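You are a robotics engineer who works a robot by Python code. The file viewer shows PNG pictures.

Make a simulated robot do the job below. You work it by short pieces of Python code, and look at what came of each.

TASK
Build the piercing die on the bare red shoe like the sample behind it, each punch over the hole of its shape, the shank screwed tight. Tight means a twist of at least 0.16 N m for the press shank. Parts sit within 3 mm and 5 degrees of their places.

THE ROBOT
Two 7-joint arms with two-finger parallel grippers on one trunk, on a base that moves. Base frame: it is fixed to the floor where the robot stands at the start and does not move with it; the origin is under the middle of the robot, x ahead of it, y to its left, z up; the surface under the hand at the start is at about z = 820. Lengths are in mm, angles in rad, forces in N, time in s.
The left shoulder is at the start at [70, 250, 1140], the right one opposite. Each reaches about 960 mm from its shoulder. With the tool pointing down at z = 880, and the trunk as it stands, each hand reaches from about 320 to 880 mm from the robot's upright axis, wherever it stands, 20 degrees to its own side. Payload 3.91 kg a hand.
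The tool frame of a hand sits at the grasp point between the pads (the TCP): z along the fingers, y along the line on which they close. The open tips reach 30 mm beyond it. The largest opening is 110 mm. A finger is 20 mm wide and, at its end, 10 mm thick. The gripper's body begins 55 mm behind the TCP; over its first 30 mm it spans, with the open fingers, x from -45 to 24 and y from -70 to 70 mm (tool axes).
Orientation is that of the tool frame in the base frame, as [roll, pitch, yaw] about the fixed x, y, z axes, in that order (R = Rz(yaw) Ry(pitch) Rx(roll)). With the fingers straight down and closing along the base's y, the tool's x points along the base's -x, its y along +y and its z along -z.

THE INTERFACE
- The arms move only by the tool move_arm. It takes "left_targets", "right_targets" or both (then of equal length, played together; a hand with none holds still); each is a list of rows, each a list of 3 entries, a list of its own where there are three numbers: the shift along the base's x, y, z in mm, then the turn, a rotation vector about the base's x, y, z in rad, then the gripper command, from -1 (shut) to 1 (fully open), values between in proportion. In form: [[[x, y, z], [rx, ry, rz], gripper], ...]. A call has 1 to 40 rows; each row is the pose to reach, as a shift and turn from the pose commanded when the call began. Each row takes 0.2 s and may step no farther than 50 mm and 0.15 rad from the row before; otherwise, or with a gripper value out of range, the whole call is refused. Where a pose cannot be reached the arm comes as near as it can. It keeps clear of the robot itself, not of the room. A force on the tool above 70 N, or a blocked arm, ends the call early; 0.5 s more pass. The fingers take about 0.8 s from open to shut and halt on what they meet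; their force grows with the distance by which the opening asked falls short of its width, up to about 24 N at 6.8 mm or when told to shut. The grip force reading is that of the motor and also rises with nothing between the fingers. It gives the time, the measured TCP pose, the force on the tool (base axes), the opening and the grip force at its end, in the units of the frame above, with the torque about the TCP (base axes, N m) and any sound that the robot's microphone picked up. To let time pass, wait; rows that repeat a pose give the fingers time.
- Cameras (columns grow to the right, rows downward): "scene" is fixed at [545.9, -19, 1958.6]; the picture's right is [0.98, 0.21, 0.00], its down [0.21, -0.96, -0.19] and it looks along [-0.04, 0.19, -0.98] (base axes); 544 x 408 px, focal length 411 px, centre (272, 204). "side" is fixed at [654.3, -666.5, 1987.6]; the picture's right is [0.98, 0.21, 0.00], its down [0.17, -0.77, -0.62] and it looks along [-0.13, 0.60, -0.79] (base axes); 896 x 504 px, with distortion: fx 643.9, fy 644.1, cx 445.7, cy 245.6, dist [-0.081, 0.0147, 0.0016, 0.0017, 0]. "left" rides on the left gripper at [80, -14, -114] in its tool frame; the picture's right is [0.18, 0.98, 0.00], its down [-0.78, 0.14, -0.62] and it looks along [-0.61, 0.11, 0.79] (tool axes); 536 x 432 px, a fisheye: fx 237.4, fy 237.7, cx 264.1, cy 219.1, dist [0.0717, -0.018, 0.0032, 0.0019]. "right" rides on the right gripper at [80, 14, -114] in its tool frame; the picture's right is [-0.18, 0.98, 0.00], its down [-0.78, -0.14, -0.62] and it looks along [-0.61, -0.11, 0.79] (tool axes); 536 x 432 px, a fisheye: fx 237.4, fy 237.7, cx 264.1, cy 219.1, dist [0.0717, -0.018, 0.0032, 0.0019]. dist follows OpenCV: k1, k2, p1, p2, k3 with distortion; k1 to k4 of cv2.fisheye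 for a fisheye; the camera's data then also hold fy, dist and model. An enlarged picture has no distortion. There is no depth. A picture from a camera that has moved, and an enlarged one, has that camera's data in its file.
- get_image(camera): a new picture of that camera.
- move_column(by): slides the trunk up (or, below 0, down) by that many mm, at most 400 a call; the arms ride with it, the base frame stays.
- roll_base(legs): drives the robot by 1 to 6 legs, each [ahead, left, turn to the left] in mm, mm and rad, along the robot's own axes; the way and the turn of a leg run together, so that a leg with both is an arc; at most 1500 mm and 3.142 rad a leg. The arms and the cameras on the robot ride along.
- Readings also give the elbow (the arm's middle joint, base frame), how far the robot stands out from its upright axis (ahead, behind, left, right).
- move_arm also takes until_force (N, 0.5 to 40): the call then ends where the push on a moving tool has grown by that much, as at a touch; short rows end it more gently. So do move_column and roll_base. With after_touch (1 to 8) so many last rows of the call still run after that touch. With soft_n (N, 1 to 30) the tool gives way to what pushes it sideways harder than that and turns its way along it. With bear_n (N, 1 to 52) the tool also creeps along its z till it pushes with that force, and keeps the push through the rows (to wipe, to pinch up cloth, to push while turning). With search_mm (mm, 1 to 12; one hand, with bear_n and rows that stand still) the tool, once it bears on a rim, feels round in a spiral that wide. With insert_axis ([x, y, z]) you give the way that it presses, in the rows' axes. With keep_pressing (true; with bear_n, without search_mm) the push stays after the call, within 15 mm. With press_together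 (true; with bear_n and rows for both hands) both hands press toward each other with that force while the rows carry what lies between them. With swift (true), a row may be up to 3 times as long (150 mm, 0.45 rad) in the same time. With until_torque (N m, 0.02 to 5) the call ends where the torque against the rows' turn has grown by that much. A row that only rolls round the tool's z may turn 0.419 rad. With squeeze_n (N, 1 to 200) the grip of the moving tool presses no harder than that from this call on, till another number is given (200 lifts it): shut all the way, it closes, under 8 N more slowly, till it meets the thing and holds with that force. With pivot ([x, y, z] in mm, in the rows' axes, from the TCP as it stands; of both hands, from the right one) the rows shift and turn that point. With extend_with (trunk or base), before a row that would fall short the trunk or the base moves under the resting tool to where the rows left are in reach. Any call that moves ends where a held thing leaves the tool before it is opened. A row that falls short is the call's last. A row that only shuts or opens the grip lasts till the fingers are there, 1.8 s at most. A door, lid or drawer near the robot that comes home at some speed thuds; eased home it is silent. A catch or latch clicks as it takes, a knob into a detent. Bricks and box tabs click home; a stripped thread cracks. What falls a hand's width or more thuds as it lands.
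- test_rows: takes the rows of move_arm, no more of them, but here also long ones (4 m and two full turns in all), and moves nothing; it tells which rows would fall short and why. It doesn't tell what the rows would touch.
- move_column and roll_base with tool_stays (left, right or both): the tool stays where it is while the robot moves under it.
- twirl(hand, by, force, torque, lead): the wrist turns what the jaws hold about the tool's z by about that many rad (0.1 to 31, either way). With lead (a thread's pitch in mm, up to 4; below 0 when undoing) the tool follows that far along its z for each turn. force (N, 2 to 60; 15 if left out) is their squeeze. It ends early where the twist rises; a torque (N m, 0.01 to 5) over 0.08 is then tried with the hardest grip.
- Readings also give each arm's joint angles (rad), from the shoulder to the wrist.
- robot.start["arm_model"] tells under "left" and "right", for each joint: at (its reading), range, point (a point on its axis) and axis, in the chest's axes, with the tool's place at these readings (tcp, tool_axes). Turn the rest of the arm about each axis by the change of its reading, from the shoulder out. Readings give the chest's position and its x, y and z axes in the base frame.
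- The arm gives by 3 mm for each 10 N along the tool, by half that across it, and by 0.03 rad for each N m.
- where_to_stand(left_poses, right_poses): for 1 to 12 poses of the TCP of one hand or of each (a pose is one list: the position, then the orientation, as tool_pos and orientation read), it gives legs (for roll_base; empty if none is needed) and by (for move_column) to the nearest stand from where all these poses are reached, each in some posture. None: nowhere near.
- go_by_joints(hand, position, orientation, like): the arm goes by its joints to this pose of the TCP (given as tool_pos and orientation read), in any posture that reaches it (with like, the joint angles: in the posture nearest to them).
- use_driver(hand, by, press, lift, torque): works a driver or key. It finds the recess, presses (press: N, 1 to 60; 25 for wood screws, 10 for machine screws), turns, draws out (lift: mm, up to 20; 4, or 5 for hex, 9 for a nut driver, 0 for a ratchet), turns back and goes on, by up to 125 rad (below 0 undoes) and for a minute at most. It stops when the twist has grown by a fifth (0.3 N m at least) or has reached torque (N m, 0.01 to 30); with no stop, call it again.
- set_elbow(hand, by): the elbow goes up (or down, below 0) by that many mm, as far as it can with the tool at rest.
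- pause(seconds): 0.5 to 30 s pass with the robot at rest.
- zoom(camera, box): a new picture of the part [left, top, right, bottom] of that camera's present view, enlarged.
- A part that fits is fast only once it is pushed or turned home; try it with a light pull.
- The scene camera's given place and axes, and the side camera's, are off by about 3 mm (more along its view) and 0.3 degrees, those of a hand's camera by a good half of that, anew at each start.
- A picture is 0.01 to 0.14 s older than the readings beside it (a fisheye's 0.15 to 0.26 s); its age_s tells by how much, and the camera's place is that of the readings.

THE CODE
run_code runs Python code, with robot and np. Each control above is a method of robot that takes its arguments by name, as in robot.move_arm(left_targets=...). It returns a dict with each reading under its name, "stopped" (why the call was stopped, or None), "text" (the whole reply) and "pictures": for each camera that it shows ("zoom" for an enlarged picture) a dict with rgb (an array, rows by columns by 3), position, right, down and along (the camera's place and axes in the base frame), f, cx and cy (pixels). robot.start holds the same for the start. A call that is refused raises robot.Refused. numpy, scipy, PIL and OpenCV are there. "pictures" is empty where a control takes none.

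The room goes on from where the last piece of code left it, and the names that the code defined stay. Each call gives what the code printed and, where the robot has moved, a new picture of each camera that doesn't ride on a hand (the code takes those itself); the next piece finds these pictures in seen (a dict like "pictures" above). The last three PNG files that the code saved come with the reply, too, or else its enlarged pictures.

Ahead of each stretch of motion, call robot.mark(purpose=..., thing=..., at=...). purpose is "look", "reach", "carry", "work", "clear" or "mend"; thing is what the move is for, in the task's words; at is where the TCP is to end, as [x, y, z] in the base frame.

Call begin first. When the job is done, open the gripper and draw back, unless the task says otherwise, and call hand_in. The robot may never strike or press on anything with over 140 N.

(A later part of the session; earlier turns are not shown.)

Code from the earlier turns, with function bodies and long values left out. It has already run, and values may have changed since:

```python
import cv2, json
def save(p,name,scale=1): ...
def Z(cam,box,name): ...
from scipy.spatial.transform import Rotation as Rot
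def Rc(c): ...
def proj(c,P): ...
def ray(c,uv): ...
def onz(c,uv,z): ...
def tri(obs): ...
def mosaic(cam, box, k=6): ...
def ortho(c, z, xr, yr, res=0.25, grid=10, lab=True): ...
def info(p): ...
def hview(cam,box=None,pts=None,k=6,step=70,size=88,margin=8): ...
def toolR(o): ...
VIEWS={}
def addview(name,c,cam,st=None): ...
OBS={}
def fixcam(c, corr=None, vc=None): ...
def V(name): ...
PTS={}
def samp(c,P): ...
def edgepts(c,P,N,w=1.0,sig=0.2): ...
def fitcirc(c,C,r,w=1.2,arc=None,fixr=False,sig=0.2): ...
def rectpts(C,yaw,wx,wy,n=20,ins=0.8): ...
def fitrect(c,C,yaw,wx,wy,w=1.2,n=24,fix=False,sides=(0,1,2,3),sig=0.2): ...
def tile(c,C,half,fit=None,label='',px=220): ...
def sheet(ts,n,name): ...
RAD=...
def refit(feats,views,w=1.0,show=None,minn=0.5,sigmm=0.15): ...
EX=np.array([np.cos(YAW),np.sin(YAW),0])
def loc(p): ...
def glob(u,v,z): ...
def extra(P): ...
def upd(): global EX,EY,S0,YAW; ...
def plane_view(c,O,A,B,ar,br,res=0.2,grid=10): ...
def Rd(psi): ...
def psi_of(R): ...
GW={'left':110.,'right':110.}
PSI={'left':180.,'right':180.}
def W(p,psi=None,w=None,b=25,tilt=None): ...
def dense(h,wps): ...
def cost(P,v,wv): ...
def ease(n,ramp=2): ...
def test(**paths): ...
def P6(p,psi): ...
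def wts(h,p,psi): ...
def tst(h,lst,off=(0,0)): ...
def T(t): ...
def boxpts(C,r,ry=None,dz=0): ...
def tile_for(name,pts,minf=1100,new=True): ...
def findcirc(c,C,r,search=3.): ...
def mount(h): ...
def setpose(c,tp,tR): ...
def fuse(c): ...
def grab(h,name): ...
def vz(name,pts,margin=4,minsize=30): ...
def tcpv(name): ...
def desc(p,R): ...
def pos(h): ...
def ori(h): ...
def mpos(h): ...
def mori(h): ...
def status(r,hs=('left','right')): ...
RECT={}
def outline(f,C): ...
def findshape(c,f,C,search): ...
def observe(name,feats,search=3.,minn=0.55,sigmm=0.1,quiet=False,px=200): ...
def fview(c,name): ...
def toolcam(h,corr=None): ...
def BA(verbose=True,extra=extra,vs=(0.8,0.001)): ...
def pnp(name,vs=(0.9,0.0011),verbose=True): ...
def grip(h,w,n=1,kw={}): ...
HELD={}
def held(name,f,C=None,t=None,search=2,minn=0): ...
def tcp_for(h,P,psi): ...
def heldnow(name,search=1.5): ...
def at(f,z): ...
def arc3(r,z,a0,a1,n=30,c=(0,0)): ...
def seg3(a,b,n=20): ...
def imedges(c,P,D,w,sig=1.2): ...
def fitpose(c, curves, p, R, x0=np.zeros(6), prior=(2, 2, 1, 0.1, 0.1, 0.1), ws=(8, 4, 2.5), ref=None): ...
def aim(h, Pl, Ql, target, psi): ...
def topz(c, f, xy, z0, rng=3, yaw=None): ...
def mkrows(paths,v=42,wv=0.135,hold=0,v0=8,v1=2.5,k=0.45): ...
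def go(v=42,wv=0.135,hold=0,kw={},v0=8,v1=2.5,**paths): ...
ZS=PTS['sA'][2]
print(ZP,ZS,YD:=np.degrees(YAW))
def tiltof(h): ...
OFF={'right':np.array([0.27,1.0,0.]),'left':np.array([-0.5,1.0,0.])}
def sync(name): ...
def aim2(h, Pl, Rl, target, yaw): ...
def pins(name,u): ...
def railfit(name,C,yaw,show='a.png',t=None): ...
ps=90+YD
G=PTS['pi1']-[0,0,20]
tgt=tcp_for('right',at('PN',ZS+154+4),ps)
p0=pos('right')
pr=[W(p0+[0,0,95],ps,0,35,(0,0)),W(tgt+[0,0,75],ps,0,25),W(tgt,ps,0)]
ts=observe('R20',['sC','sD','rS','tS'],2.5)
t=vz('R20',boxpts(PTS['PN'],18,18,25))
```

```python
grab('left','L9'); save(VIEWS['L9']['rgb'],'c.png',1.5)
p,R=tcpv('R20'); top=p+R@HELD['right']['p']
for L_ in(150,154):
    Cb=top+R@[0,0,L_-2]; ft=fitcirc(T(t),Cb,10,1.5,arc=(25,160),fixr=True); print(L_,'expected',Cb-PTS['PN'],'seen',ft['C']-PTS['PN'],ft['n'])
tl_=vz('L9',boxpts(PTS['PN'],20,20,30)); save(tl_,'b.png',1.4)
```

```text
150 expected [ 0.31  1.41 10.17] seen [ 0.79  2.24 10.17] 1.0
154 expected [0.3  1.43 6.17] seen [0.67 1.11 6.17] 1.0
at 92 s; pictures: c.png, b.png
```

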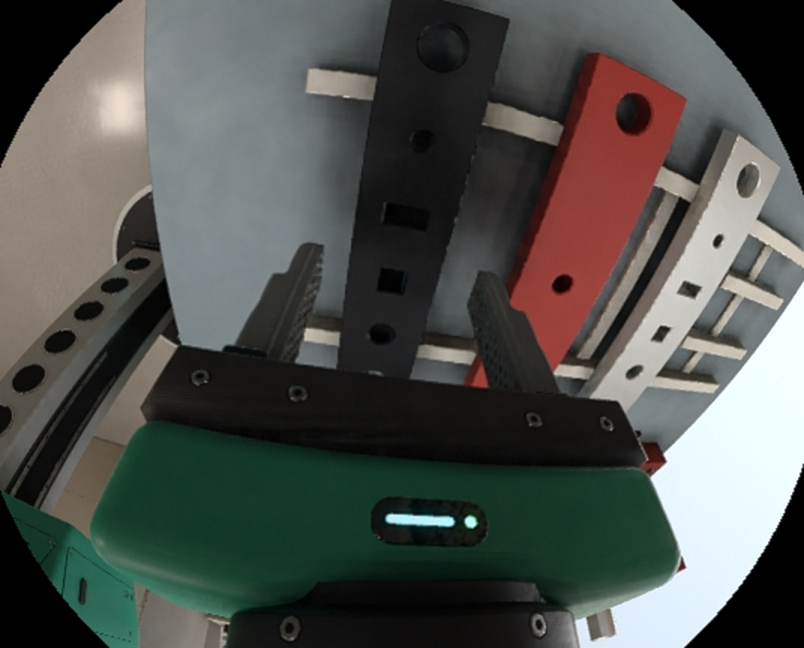

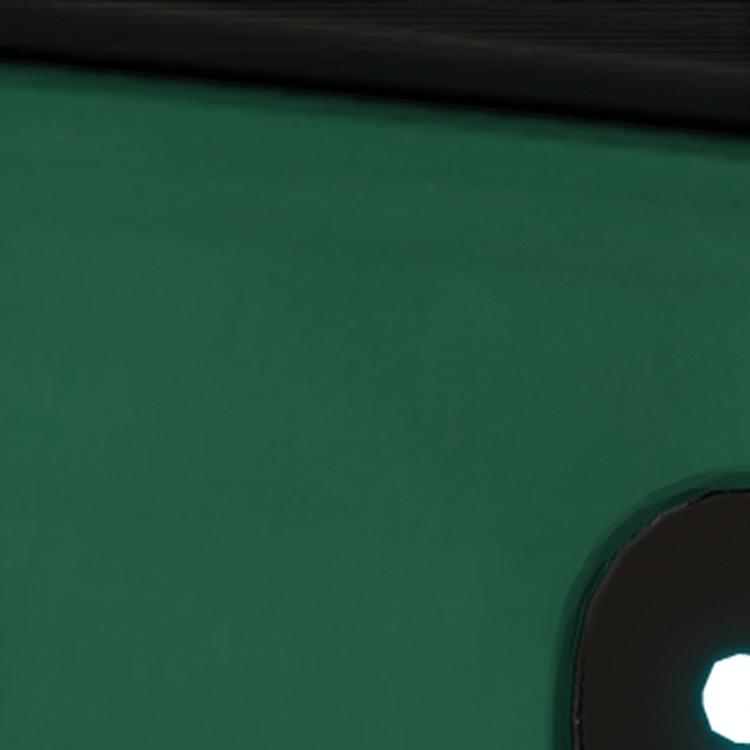

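```python
Pf=R.T@(PTS['PN']+[0.7,1.3,6.9]-p); print(Pf); sync('R20')
a,ps1,tl=aim('right',Pf,np.eye(3),PTS['PN']+[0,0,3.5],PSI['right']); b=a.copy(); b[2]=976.5-19.3-2; print(a,ps1,tl)
robot.mark(purpose='carry',thing='first guide pillar',at=b.tolist())
r=go(right=[W(a,ps1,0,1,tl),W(b,ps1,0,tilt=tl)],v=4.5,v0=2.5,hold=2,kw=dict(until_force=14))
grab('right','R21'); ts=observe('R21',['sC','sD','rS'],2.5); pnp('R21'); heldnow('R21'); save(vz('R21',boxpts(PTS['PN'],18,18,25)),'b.png',1.2)
```

```text
[ -2.15   0.22 131.96]
  OFF right [0.49 1.11]
[478.53 324.51 985.2 ] 93.8613081302629 (np.float64(0.0), np.float64(0.0))
t94.3 right [478.5 323.2 959.5] psi 93.62 tilt [ 0.4 -5.6] meas-cmd [-0.  -1.3  4.3] F [-0.3, 1.4, 7.2] T [0.09, -0.03, -0.01] w 19.5 gf 24.0 j67 [1.564, 0.065]
  > right joints allow a turn about the tool's z of: [2.967, -2.967]
R21 sC D11.80 n1.00 (-0.0,-0.4); sD D11.82 n1.00 (-0.1,-0.5); rS D22.77 n0.79 (-0.0,-0.7); 
R21 res {'sC': 0.01, 'sD': 0.02, 'rS': 0.09} vc [0.05 0.54 0.2 ] [0.05 0.02 0.47] 
  true [478.21 324.67 959.84] psi 93.60 tilt [-0.3 -5.2] true-cmd [-0.32  0.15  4.64]
held pi1 [478.08 322.66 979.14] moved [ 0.01 -0.01  0.  ] {'r': 7.998, 'n': 0.711} yaw 0.00 in tool [ -2.    -0.16 -19.31]
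  slip in tool [-0.01  0.01  0.  ]
at 94 s; pictures: scene, side, b.png
```

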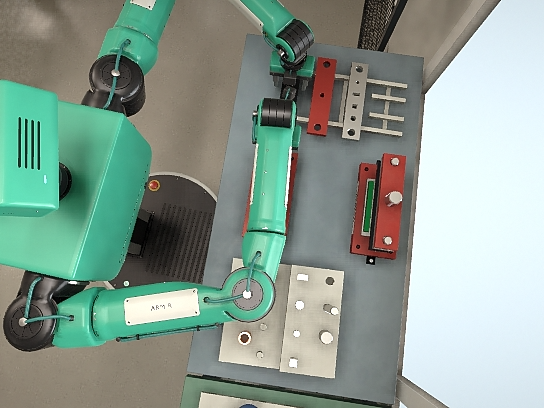

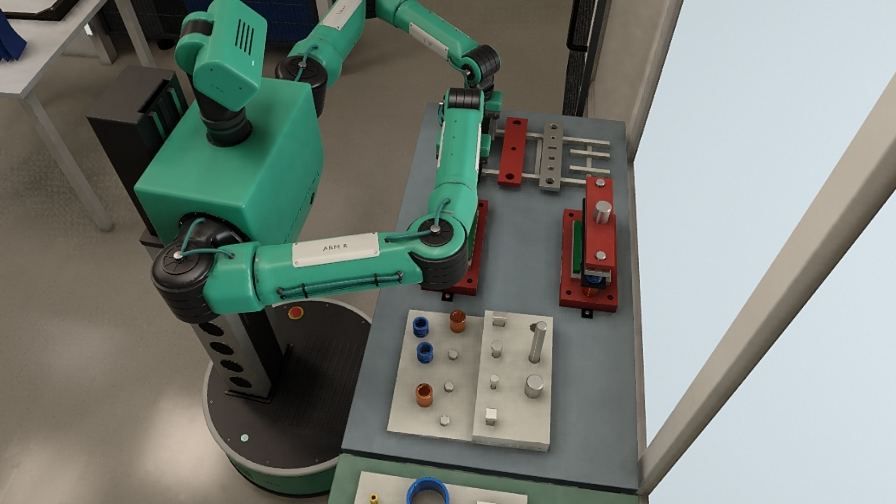

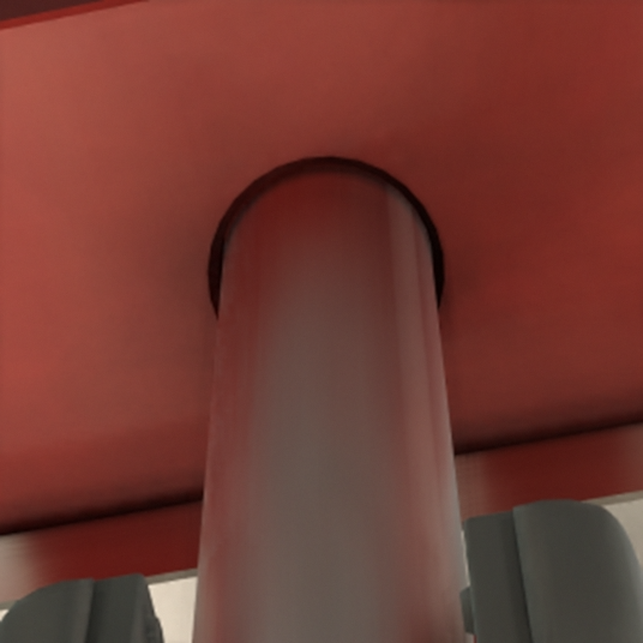

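```python
RAD.update(mpN=8,mpS=8,msh=13.9); ts=[]
for v in('SC0','SI0'): ts+=observe(v,['mpN','mpS','msh','shank'],2,px=200)
ts+=observe('L0',['mpN'],3,px=200)
for f in('mpN','mpS','msh','shank'):
    ob=[(V(v),OBS[v,ff][0]) for v,ff in OBS if ff==f and v!='R0']; print(f,PTS[f],tri(ob))
t8=tile_for('L8',boxpts(PTS['PS'],12),new=False); RAD['fl']=10.2
Pz,ft=topz(T(t8),'fl',PTS['PS'],825,1.5); print('floor',Pz,ft['r'],ft['n']); ts.append(tile(T(t8),at('PS',825),15,ft,'floor',200)); sheet(ts,5,'a.png')
```

```text
SC0 mpN D16.01 n0.94 (0.3,1.0); mpS D16.02 n0.86 (0.2,0.2); msh D27.97 n0.80 (0.7,0.6); shank D27.73 n0.87 (-0.2,-0.3); 
SI0 mpN D16.04 n0.82 (0.2,1.5); mpS D16.03 n0.68 (-0.2,1.9); msh D28.05 n0.80 (0.3,2.4); shank D28.34 n0.82 (-0.3,-0.0); 
L0 mpN D15.94 n0.30 (-2.3,-1.2) REJ; 
mpN [778.26 341.93 978.56] (array([778.35, 342.58, 979.42]), array([0.01, 0.01]))
mpS [792.39 143.49 976.45] (array([791.86, 143.17, 979.24]), array([0.07, 0.07]))
msh [ 785.22  243.06 1009.03] (array([ 785.16,  242.88, 1011.82]), array([0.03, 0.03]))
shank [ 702.93 -115.64  898.17] (array([ 702.64, -115.86,  898.55]), array([0., 0.]))
floor [492.34 122.82 825.65] 10.284792584649644 0.6222222222222222
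at 94 s; pictures: a.png
```

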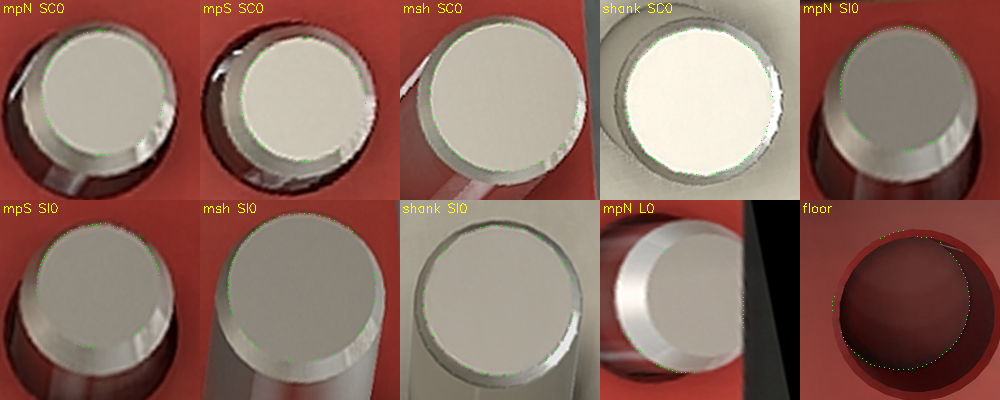

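```python
for f in('mpN','mpS','msh','shank'): PTS[f]=tri([(V(v),OBS[v,f][0]) for v in('SC0','SI0')])[0]
p0=pos('right')
robot.mark(purpose='clear',thing='first guide pillar',at=(p0+[0,0,70]).tolist())
r=grip('right',38)
G=PTS['pi2']-[0,0,20]; G[:2]+=(OFF['right']-[0.1,0.8,0])[:2]
pr=[W(p0+[0,0,82],ps,38,25),W(G+[0,0,80],ps,40,25,(0,0)),W(G,ps,40)]
robot.mark(purpose='reach',thing='second guide pillar',at=G.tolist())
r=go(right=pr,v1=4)
r=grip('right',0,2)
grab('right','R22'); save(VIEWS['R22']['rgb'],'c.png',1.5)
ts=observe('R22',['puB','puR','bu1','puS','pg2'],2.5); pnp('R22'); ts.append(cv2.resize(held('R22','pi2'),(200,200))); sheet(ts,8,'a.png')
```

```text
t95.3 right [478.9 322.8 959.6] psi 93.62 tilt [ 1.4 -5.5] meas-cmd [ 0.4 -1.7  4.4] F [0.2, -0.7, 0.2] T [-0.01, -0.02, -0.01] w 37.9 gf 0.0 j67 [1.564, 0.066]
  > right joints allow a turn about the tool's z of: [2.967, -2.967]
t99.5 right [697.5 -46.6 966.8] psi 93.74 tilt [ 0.2 -2.6] meas-cmd [ 0.7 -0.7  1.7] F [-0.5, -0.3, 0.3] T [-0.03, 0.01, -0.04] w 38.6 gf 0.1 j67 [1.627, -0.609]
  > right joints allow a turn about the tool's z of: [3.491, -2.269]
t100.3 right [697.4 -46.8 966.9] psi 93.68 tilt [-2.1  1.5] meas-cmd [ 0.6 -0.9  1.8] F [-1.1, 0.5, 0.0] T [0.01, 0.15, 0.02] w 19.6 gf 24.1 j67 [1.63, -0.611]
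  > right joints allow a turn about the tool's z of: [3.491, -2.269]
R22 puB D21.43 n0.81 (-0.5,-0.3); puR 27.02x14.90 y5.40 n0.91 (-0.4,0.4); bu1 D31.07 n0.66 (-0.5,-0.2); puS D14.74 n0.63 (-1.0,-1.3); pg2 D14.97 n0.90 (-0.6,-0.5); 
R22 res {'puB': 0.05, 'puR': 0.42, 'bu1': 0.26, 'puS': 0.56, 'pg2': 0.09} vc [ 0.16 -0.11 -0.92] [0.83 0.58 0.26] 
  true [697.63 -47.31 965.86] psi 93.69 tilt [-2.4  1.6] true-cmd [ 0.84 -1.45  0.81]
held pi2 [697.61 -46.14 985.05] moved [1.22 0.03 0.  ] {'r': 7.971, 'n': 0.678} yaw 0.00 in tool [  1.12   0.02 -19.2 ]
at 100 s; pictures: scene, side, c.png, a.png
```

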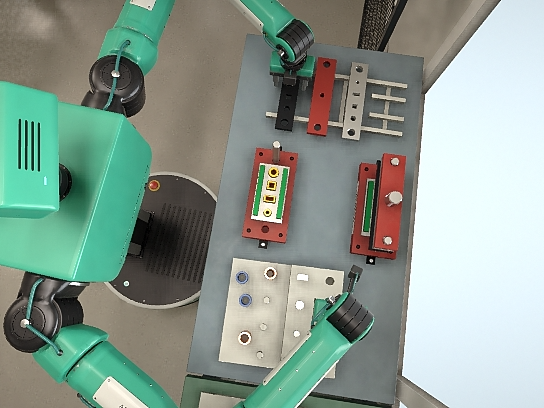

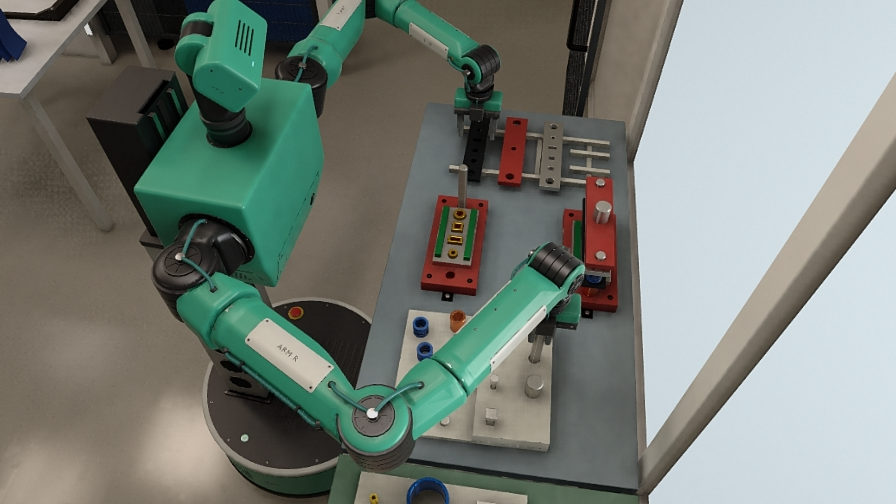

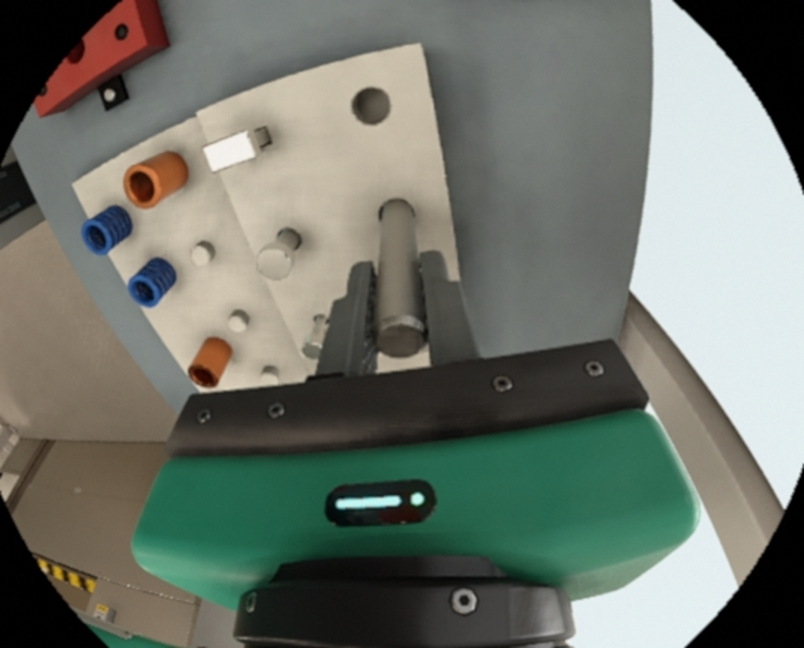

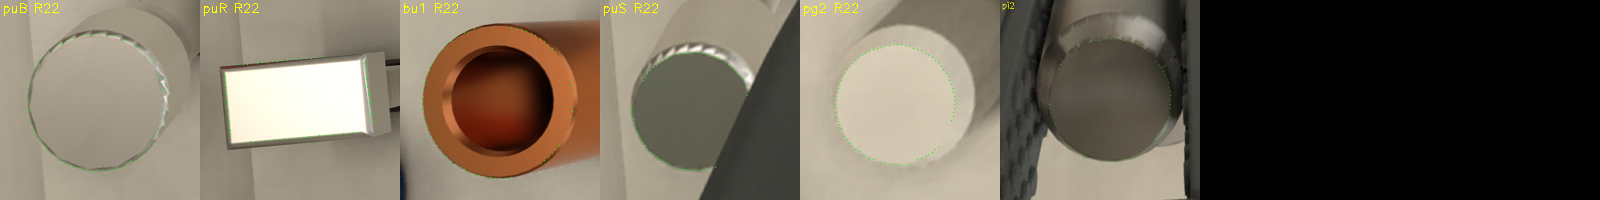

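```python
sync('R22')
tgt=tcp_for('right',at('PS',ZS+153.5+3.5),ps); tgt[:2]+=(OFF['right']-[0.2,0.5,0])[:2]; p0=pos('right')
pr=[W(p0+[0,0,100],ps,0,30,(0,0)),W(tgt+[0,0,75],ps,0,25),W(tgt,ps,0)]
robot.mark(purpose='carry',thing='second guide pillar',at=tgt.tolist())
r=go(right=pr,hold=2,v0=6)
grab('right','R23'); save(VIEWS['R23']['rgb'],'c.png',1.5)
ts=observe('R23',['sA','sB','bu1','sp1','mA'],2.5); pnp('R23'); ts.append(cv2.resize(heldnow('R23'),(200,200))); sheet(ts,8,'a.png')
t=vz('R23',boxpts(PTS['PS'],18,18,25)); save(t,'b.png',1.2)
p,R=tcpv('R23'); top=p+R@HELD['right']['p']; Cb=top+R@[0,0,151.3]; ft=fitcirc(T(t),Cb,10,1.5,arc=(25,160),fixr=True); print('expected',Cb-PTS['PS'],'seen',ft['C']-PTS['PS'],ft['n'])
```

```text
OFF right [ 1.34 -0.34]
t104.0 right [492.3 121.  987.9] psi 93.68 tilt [-0.8 -2.7] meas-cmd [-1.2  0.1  0.4] F [0.4, -0.3, -3.1] T [-0.01, -0.02, 0.02] w 19.6 gf 23.8 j67 [1.623, 0.066]
  > right joints allow a turn about the tool's z of: [2.967, -2.967]
R23 sA D11.82 n1.00 (-0.5,-0.4); sB D11.83 n1.00 (-0.3,-0.4); bu1 D30.96 n0.26 (-0.1,-1.2) REJ; sp1 D31.59 n0.29 (-1.1,-2.1) REJ; mA D12.05 n0.94 (0.3,-0.5); 
R23 res {'sA': 0.01, 'sB': 0.04, 'mA': 0.06} vc [ 0.42  0.24 -0.51] [0.03 0.32 0.38] 
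  true [493.15 121.06 987.4 ] psi 93.68 tilt [-2.9 -1.5] true-cmd [-0.4   0.18 -0.14]
held pi2 [ 493.06  122.25 1006.6 ] moved [-0.    0.01  0.  ] {'r': 7.954, 'n': 0.811} yaw 0.00 in tool [  1.13   0.02 -19.2 ]
  slip in tool [ 0.01  0.   -0.  ]
expected [ 0.94 -1.04  5.56] seen [ 0.79 -0.64  5.56] 1.0
at 104 s; pictures: scene, side, c.png, a.png, b.png
```

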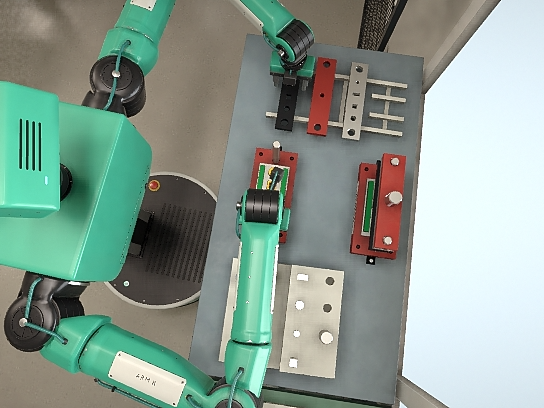

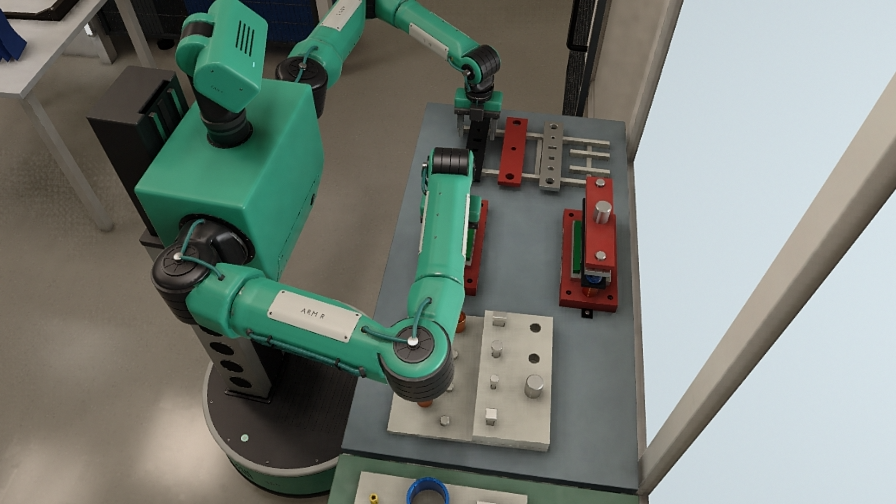

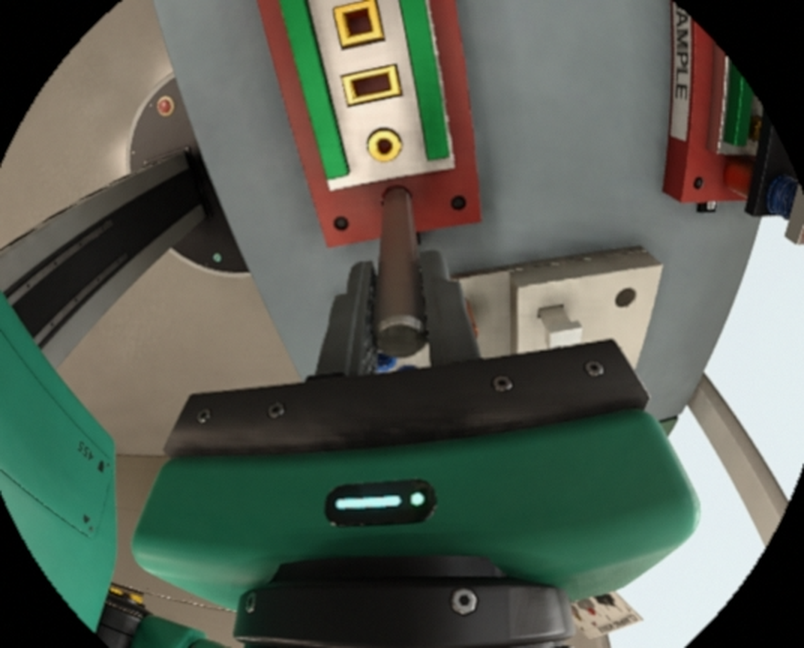

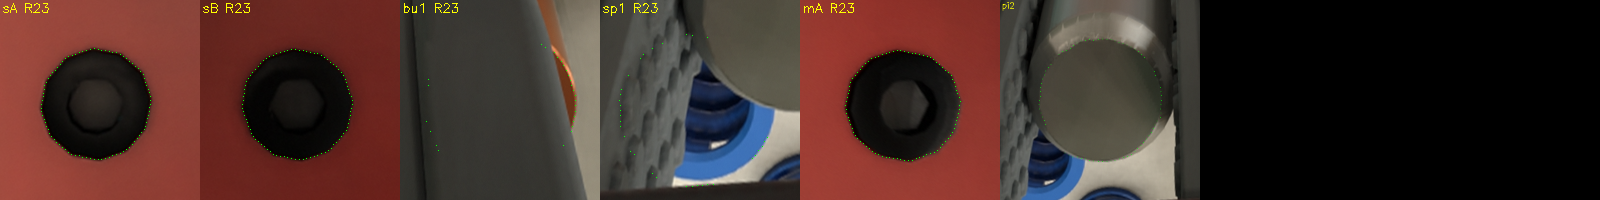

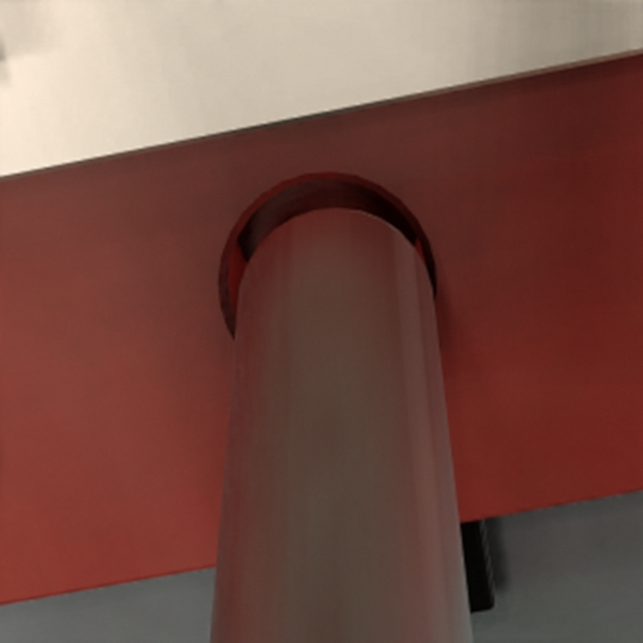

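```python
Pf=R.T@(ft['C']-p); sync('R23')
a,ps1,tl=aim('right',Pf,np.eye(3),PTS['PS']+[0,0,3.5],PSI['right']); b=a.copy(); b[2]=979.2-19.2-3.5
robot.mark(purpose='carry',thing='second guide pillar',at=b.tolist())
r=go(right=[W(a,ps1,0,1,tl),W(b,ps1,0,tilt=tl)],v=4.5,v0=2.5,hold=2,kw=dict(until_force=14))
grab('right','R24'); ts=observe('R24',['sA','sB','mA'],2.5); pnp('R24'); heldnow('R24')
TH=np.radians(30); TB=tuple(TH*EX[:2])
RB=Rot.from_rotvec([TB[0],TB[1],0]).as_matrix()@Rd(ps); print(RB)
def rowsfor(h,lst):
    return [[[float(x) for x in np.array(p_)-pos(h)],[float(x) for x in Rot.from_matrix(R_@ori(h).T).as_rotvec()],0.] for p_,R_ in lst]
print(robot.test_rows(right_targets=rowsfor('right',[(pos('right')+[0,0,70],Rd(ps)),([531,0,930],RB),([531,0,875],RB),([500,100,1040],RB),(glob(0,90,1045),RB),(glob(0,90,895),RB),(glob(0,50,1020),RB),([503,-175,1000],RB),([503,-175,875],RB),(glob(0,-110,1045),RB),(glob(0,-110,895),RB)]))['text'])
```

```text
OFF right [ 0.93 -0.16]
t106.2 right [492.1 121.4 961.6] psi 94.19 tilt [ 0.1 -1.6] meas-cmd [-0.5  0.1  5.1] F [0.5, -2.9, 6.2] T [-0.23, -0.04, -0.03] w 19.6 gf 24.7 j67 [1.593, 0.059]
  > right joints allow a turn about the tool's z of: [2.967, -2.967]
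R24 sA D11.87 n1.00 (0.3,-0.8); sB D11.89 n1.00 (0.6,-0.8); mA D12.06 n0.93 (1.6,-0.8); 
R24 res {'sA': 0.01, 'sB': 0.02, 'mA': 0.04} vc [-0.43  0.44 -0.8 ] [0.05 0.48 0.18] 
  true [492.32 122.19 960.43] psi 94.17 tilt [-0.8 -0.1] true-cmd [-0.24  0.87  3.93]
held pi2 [492.22 123.43 979.63] moved [-0.03  0.1   0.  ] {'r': 7.937, 'n': 0.767} yaw 0.00 in tool [  1.23  -0.01 -19.2 ]
  slip in tool [ 0.1  -0.03 -0.  ]
[[-0.06  1.   -0.03]
 [ 0.86  0.07  0.5 ]
 [ 0.5   0.   -0.87]]
every row is in reach
at 106 s; pictures: scene, side, 520_zoom.png, 521_zoom.png, 522_zoom.png
```

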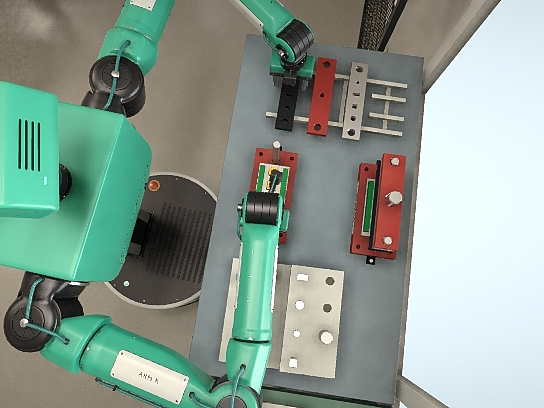

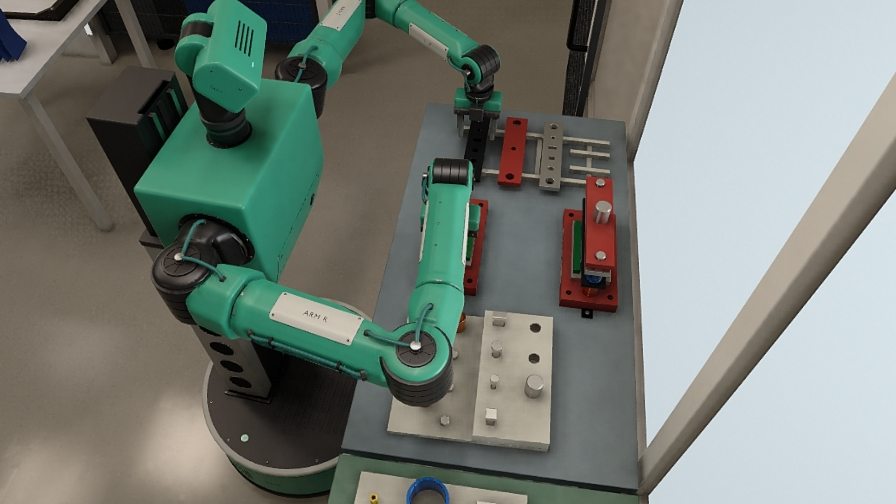

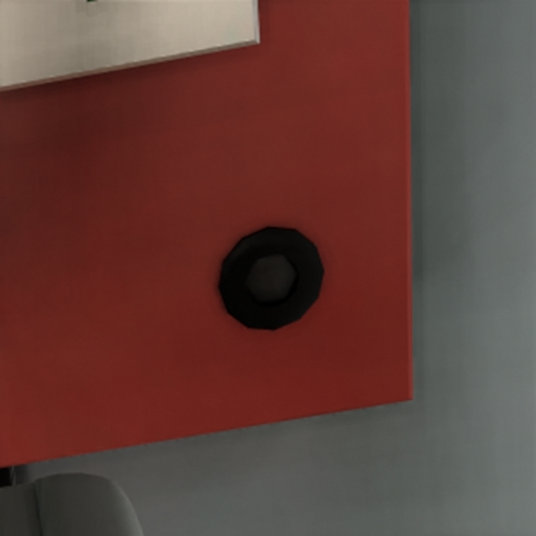

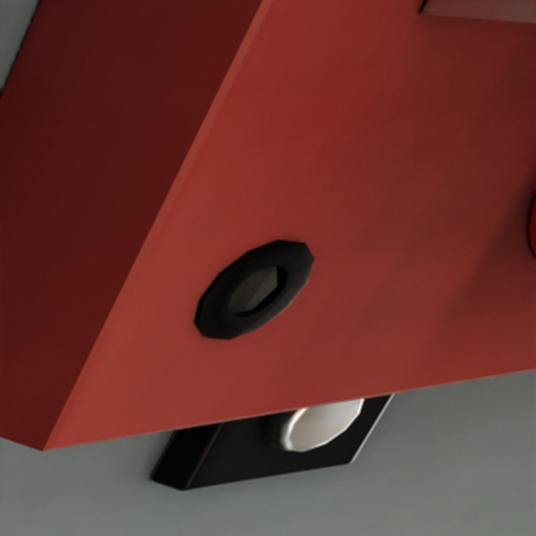

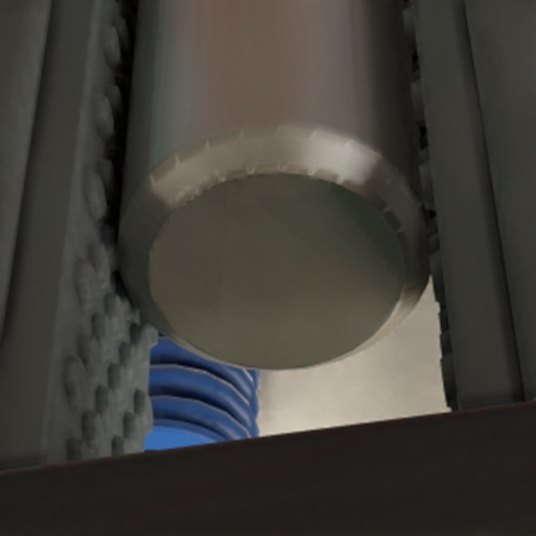

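```python
TH=np.radians(32); TB=tuple(TH*EX[:2]); RB=Rot.from_rotvec([TB[0],TB[1],0]).as_matrix()@Rd(ps)
def splitR(R):
    # heading and tilt with R = rot(tilt) @ Rd(psi)
    z=R[:,2]; ax=np.cross([0,0,-1.],z); s=np.linalg.norm(ax); tl=ax/s*np.arctan2(s,-z[2]) if s>1e-9 else np.zeros(3)
    return psi_of(Rot.from_rotvec(-tl).as_matrix()@R),tl[:2]
def tiltof(h): return tuple(splitR(ori(h))[1])
def desc(p,R):
    ps_,tl=splitR(R); return '%s psi %.2f tilt %s'%(np.round(p,2),ps_,np.round(tl*1000,1))
def dense(h,wps):
    R0=ori(h); ps_,t0=splitR(R0); ps_+=360*np.round((PSI[h]-ps_)/360)
    K=[np.r_[pos(h),ps_,t0[:2],GW[h]]]
    for w in wps:
        K.append(np.r_[w['p'],np.nan if w['psi'] is None else w['psi'],(np.nan,np.nan) if w['tilt'] is None else w['tilt'],np.nan if w['w'] is None else w['w']])
    K=np.array(K)
    if np.isnan(K[-1,4]): K[-1,4:6]=0
    s=np.r_[0,np.cumsum(np.linalg.norm(np.diff(K[:,:3],axis=0),axis=1)+1e-3)]
    for j in range(3,7):
        ok=~np.isnan(K[:,j]); K[:,j]=np.interp(s,s[ok],K[ok,j])
    P=[K[0]]
    for i in range(1,len(K)-1):
        la,lb=s[i]-s[i-1],s[i+1]-s[i]; b=wps[i-1]['b']
        a=K[i]+(K[i-1]-K[i])*min(b/la,.5); c=K[i]+(K[i+1]-K[i])*min(b/lb,.5)
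        for t in np.linspace(0,1,12): P.append((1-t)**2*a+2*t*(1-t)*K[i]+t*t*c)
    P.append(K[-1]); return np.array(P),R0
def cost(P,v,wv):
    d=np.diff(P,axis=0); an=np.sqrt(np.radians(d[:,3])**2+d[:,4]**2+d[:,5]**2)
    return np.r_[0,np.cumsum(np.maximum.reduce([np.linalg.norm(d[:,:3],axis=1)/v,an/wv,np.abs(d[:,6])/30.,np.full(len(d),1e-6)]))]
def aim(h,Pl,Rl,target,yaw=None):
    # hand pose that puts the tool point Pl at target with the part's frame Rl (in the tool) level; yaw: the part's heading (rad), None keeps it
    if yaw is None: yaw=np.radians(psi_of(ori(h)@Rl))
    R=Rot.from_rotvec([0,0,yaw]).as_matrix()@Rl.T; ps_,tl=splitR(R); ps_+=360*np.round((PSI[h]-ps_)/360)
    return np.array(target)-R@Pl,ps_,tuple(tl)
print(PTS['bu1'],PTS['bu2'],PTS['sp1'],PTS['sp2'])
p0=pos('right')
robot.mark(purpose='clear',thing='second guide pillar',at=(p0+[0,0,70]).tolist())
r=grip('right',38)
G=at('bu1',871.5-12)-RB@[0,0,18]; G[:2]+=(OFF['right']-[0.4,0.3,0])[:2]
pr=[W(p0+[0,0,72],ps,38,25,(0,0)),W([525,15,1010],ps,50,40,tuple(.7*np.array(TB))),W(G+[0,0,60],ps,50,20,TB),W(G,ps,50,tilt=TB)]
test(right=pr)
robot.mark(purpose='reach',thing='first bush',at=G.tolist())
r=go(right=pr,v1=4)
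r=grip('right',0,2); print('elbow',r['right_elbow'])
grab('right','R25'); save(VIEWS['R25']['rgb'],'c.png',1.5)
```

```text
[531.96   9.29 871.21] [ 502.67 -164.19  871.45] [460.17 -17.04 862.87] [482.32 -72.7  863.04]
t107.4 right [493.1 122.5 961.3] psi 94.14 tilt [-3.4  5.4] meas-cmd [0.5 1.2 4.8] F [0.5, 0.2, 0.6] T [0.0, 0.03, 0.03] w 37.8 gf 0.1 j67 [1.595, 0.058]
  > right joints allow a turn about the tool's z of: [2.967, -2.967]
13 rows
every row is in reach
t110.3 right [533.2  -1.2 874.7] psi 94.16 tilt [558.9  35.6] meas-cmd [ 0.1 -0.5 -0.1] F [0.1, 1.1, 0.0] T [-0.01, 0.05, 0.02] w 49.8 gf 0.0 j67 [1.096, -0.44]
  > right joints allow a turn about the tool's z of: [3.491, -2.443]
t111.2 right [532.9  -0.9 875. ] psi 93.94 tilt [557.8  37. ] meas-cmd [-0.2 -0.2  0.2] F [-0.2, 0.7, 0.3] T [0.03, 0.02, -0.04] w 30.7 gf 23.8 j67 [1.1, -0.44]
  > right joints allow a turn about the tool's z of: [3.491, -2.443]
elbow [400.8, -445.5, 1028.6]
at 111 s; pictures: scene, side, c.png
```

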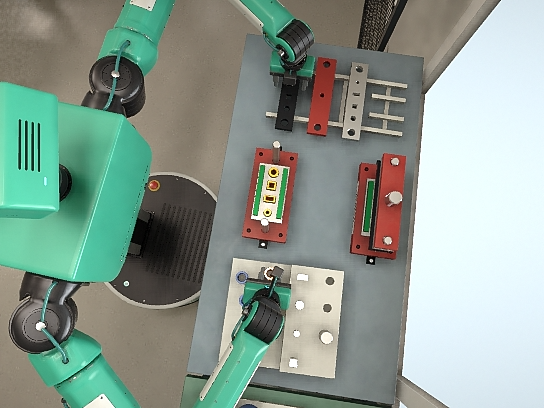

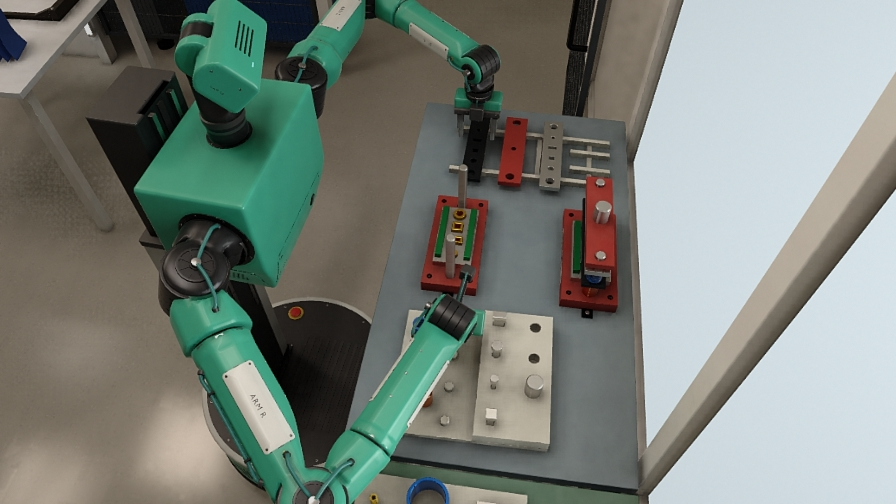

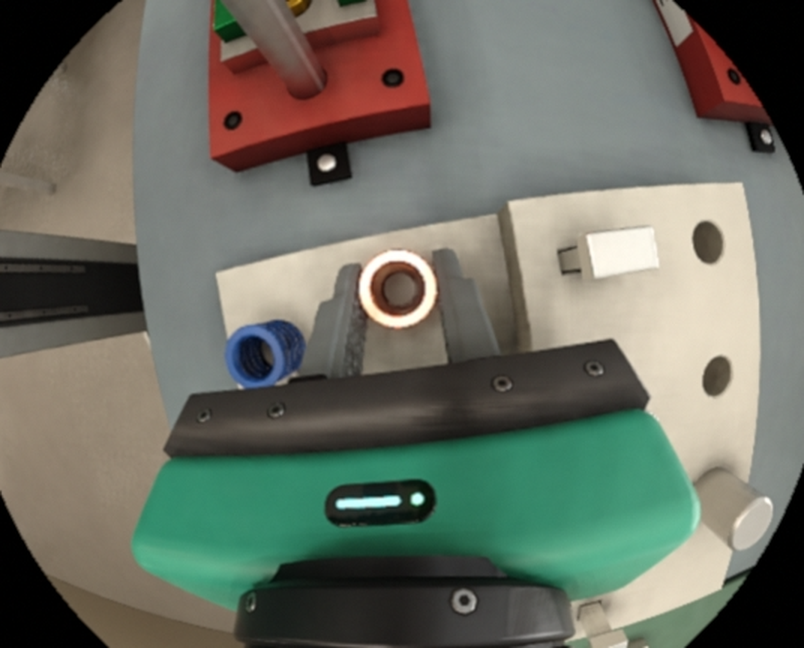

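```python
ts=observe('R25',['sA','sB','sp1','puR','mA'],2.5); pnp('R25'); ts.append(cv2.resize(held('R25','bu1'),(200,200)))
def fz(cam,pts,size=None):
    raw=dict(robot.start['pictures'][cam]); raw['cam']=cam; uv=proj(fixcam(raw),np.array(pts,float).reshape(-1,3)); c=(uv.min(0)+uv.max(0))/2
    W_,H_={'side':(896,504),'scene':(544,408)}[cam]; e=uv.max(0)-uv.min(0)+6; k=max(1/6,e[0]/W_,e[1]/H_)
    t=dict(robot.zoom(camera=cam,box=[float(c[0]-k*W_/2),float(c[1]-k*H_/2),float(c[0]+k*W_/2),float(c[1]+k*H_/2)])['pictures']['zoom']); t['cam']=cam; return fixcam(t)
RAD.update(TN=8,TS=8)
def tops(cams=('scene','side'),which=('TN','TS')):
    out=[]
    for f in which:
        P=at('PN' if f=='TN' else 'PS',979.3); got=[]
        for cam in cams:
            c=fz(cam,[P]); ft=fitcirc(c,findshape(c,f,P,3),8,.5); out.append(tile(c,P,15,ft,f+cam,200)); print(f,cam,loc(ft['C']),'%.2f %.2f'%(ft['r'],ft['n'])); got.append((c,proj(c,ft['C']),ft['C']))
        PTS[f]=np.mean([g[2] for g in got],0)
        if len(got)>1: print('  tri',loc(tri([g[:2] for g in got])[0]))
    return out
ts+=tops(); sheet(ts,5,'a.png')
```

```text
R25 sA D12.06 n0.92 (-0.0,-0.9); sB D11.98 n1.00 (0.0,-1.0); sp1 D31.95 n0.66 (-0.1,-0.9); puR 27.47x14.32 y5.42 n0.98 (0.1,-0.6); mA D12.03 n0.69 (0.2,-1.0); 
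R25 res {'sA': 0.05, 'sB': 0.09, 'sp1': 0.03, 'puR': 0.34, 'mA': 0.07} vc [-0.    0.93 -0.1 ] [0.58 0.1  0.31] 
  true [532.77  -0.44 875.68] psi 93.98 tilt [558.2  38.2] true-cmd [-0.37  0.25  0.92]
held bu1 [532.07   8.91 871.21] moved [ 0.11 -0.38  0.  ] {'r': 15.534, 'n': 1.0} yaw 0.00 in tool [ 5.57 -0.05  8.77]
TN scene [  0.31  99.96 979.3 ] 8.06 0.84
TN side [  0.23 100.3  979.3 ] 7.91 0.87
  tri [  0.31  99.77 979.84]
TS scene [  0.22 -99.74 979.3 ] 7.97 0.98
TS side [   0.1  -100.14  979.3 ] 8.20 0.82
  tri [  0.12 -99.66 978.7 ]
at 111 s; pictures: a.png
```

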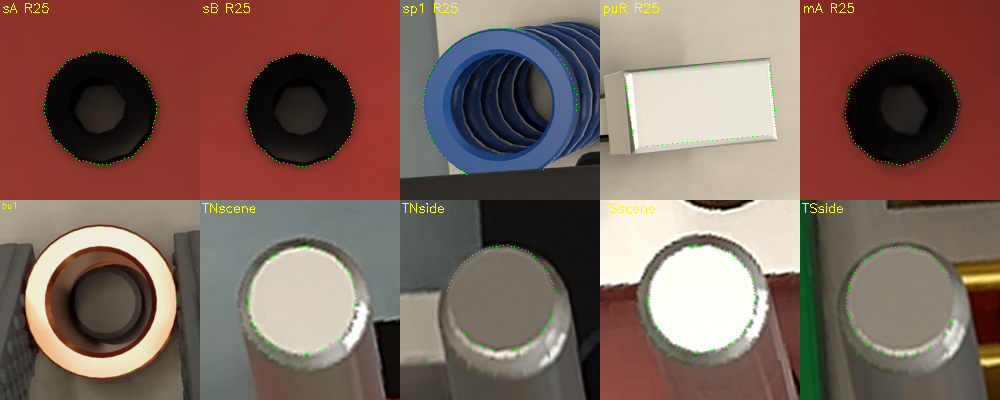

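```python
sync('R25'); H=HELD['right']
tgt,ps1,tl=aim('right',H['p'],H['R'],PTS['TN']+[0,0,40+4],0); tgt[:2]+=(OFF['right']-[0.4,0.5,0])[:2]; p0=pos('right')
pr=[W(p0+[0,0,185],ps1,0,60,tl),W(tgt+[0,0,35],ps1,0,22,tl),W(tgt,ps1,0,tilt=tl)]
test(right=pr)
robot.mark(purpose='carry',thing='first bush',at=tgt.tolist())
r=go(right=pr,hold=2,v0=6); print('elbow',r['right_elbow'])
grab('right','R26'); save(VIEWS['R26']['rgb'],'c.png',1.5)
ts=observe('R26',['sC','sD','rS','tS','mC'],2.5); pnp('R26'); ts.append(cv2.resize(heldnow('R26'),(200,200)))
t=HELD['right']['tile']; c=T(t); ft=fitcirc(c,findshape(c,'TN',PTS['TN'],2),8,.5); ts.append(tile(c,PTS['TN'],15,ft,'TN',200)); sheet(ts,8,'a.png'); save(t,'b.png',1.2)
p,R=tcpv('R26'); H=HELD['right']; foot=p+R@(H['p']+H['R']@[0,0,-40]); print('pillar seen',ft['C']-PTS['TN'],ft['r'],ft['n'],'foot - pillar',foot-PTS['TN'])
```

```text
OFF right [0.57 0.09]
18 rows
every row is in reach
t115.3 right [ 478.8  312.2 1026.7] psi 94.00 tilt [557.7  37.5] meas-cmd [-1.2 -0.6 -1.1] F [-0.1, 0.6, -1.9] T [-0.01, 0.04, 0.01] w 30.7 gf 23.7 j67 [1.176, 0.101]
  > right joints allow a turn about the tool's z of: [2.967, -2.967]
elbow [524.0, -154.4, 1127.8]
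R26 sC D11.32 n0.29 (-1.0,1.3) REJ; sD D11.61 n0.53 (-0.5,-0.0) REJ; rS D22.76 n0.79 (-0.4,-0.1); tS D22.57 n0.71 (-0.4,-0.1); mC D11.94 n0.96 (-0.4,-0.1); 
R26 res {'rS': 0.05, 'tS': 0.05, 'mC': 0.02} vc [0.32 0.06 0.09] [ 0.01 -0.12  0.03] 
  true [ 480.08  312.92 1027.12] psi 93.98 tilt [557.3  37.4] true-cmd [ 0.06  0.14 -0.65]
held bu1 [ 479.38  322.29 1022.64] moved [-0.    0.02  0.  ] {'r': 15.532, 'n': 0.967} yaw 0.00 in tool [ 5.59 -0.05  8.78]
  slip in tool [ 0.02 -0.    0.01]
pillar seen [-0.2  -0.14  0.  ] 7.858590159424332 1.0 foot - pillar [ 0.23 -0.25  3.34]
at 115 s; pictures: scene, side, c.png, a.png, b.png
```

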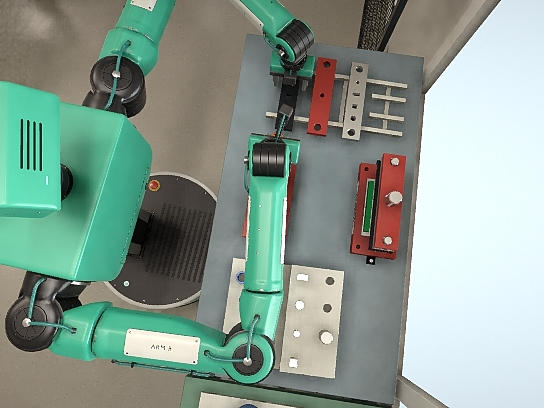

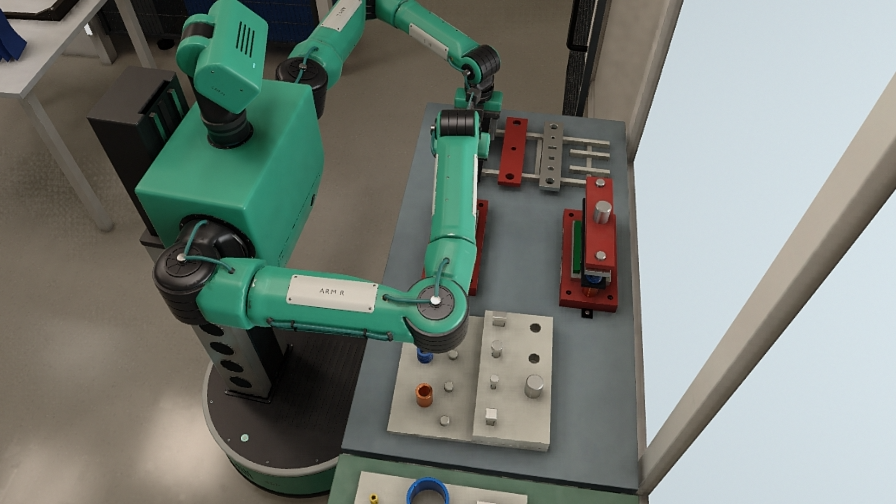

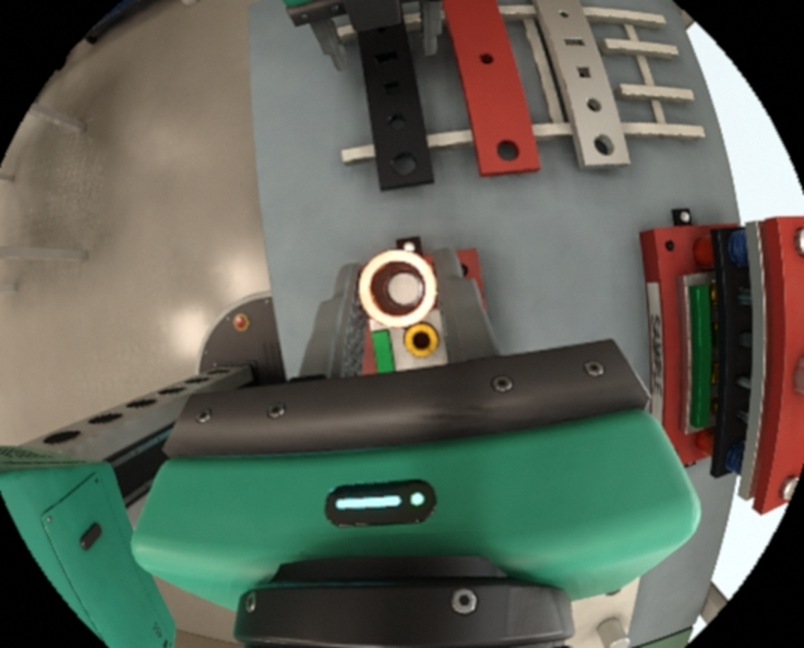

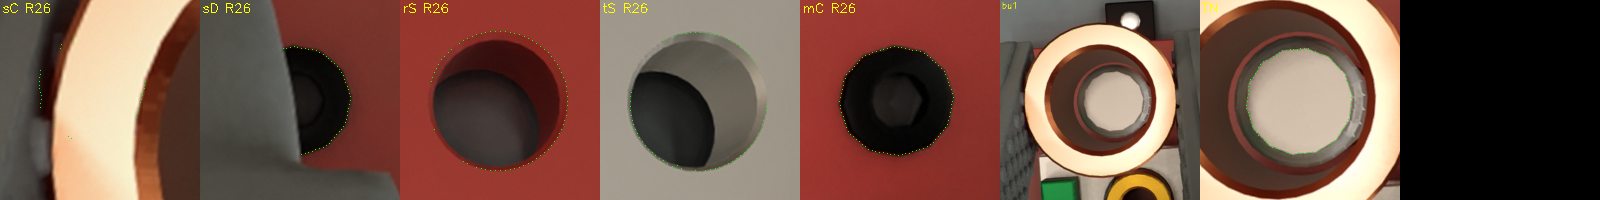

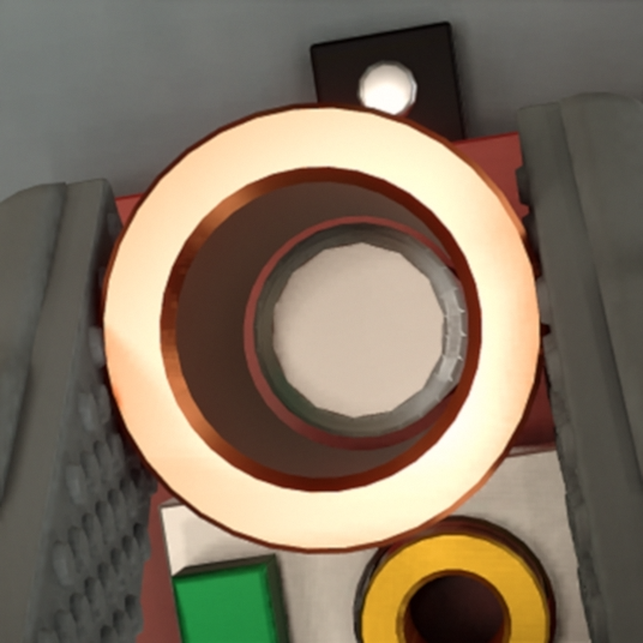

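```python
sync('R26')
a,ps1,tl=aim('right',H['p'],H['R'],PTS['TN']+[-.15,0,40+1],0); b,_,_=aim('right',H['p'],H['R'],at('PN',ZS+40-1.0),0)
robot.mark(purpose='carry',thing='first bush',at=b.tolist())
r=go(right=[W(a,ps1,0,1,tl),W(b,ps1,0,tilt=tl)],v=5,v0=2.5,hold=1,kw=dict(until_force=14)); print('elbow',r['right_elbow'])
grab('right','R27'); save(VIEWS['R27']['rgb'],'c.png',1.5)
```

```text
OFF right [0.63 0.23]
t121.3 right [479.8 313.6 893.6] psi 93.94 tilt [560.8  37.2] meas-cmd [0.2 0.6 0.4] F [0.6, 0.3, -1.5] T [0.03, 0.01, 0.01] w 30.7 gf 24.0 j67 [1.028, 0.084]
  > right joints allow a turn about the tool's z of: [3.316, -3.142]
elbow [515.0, -157.7, 1053.6]
at 121 s; pictures: scene, side, c.png
```

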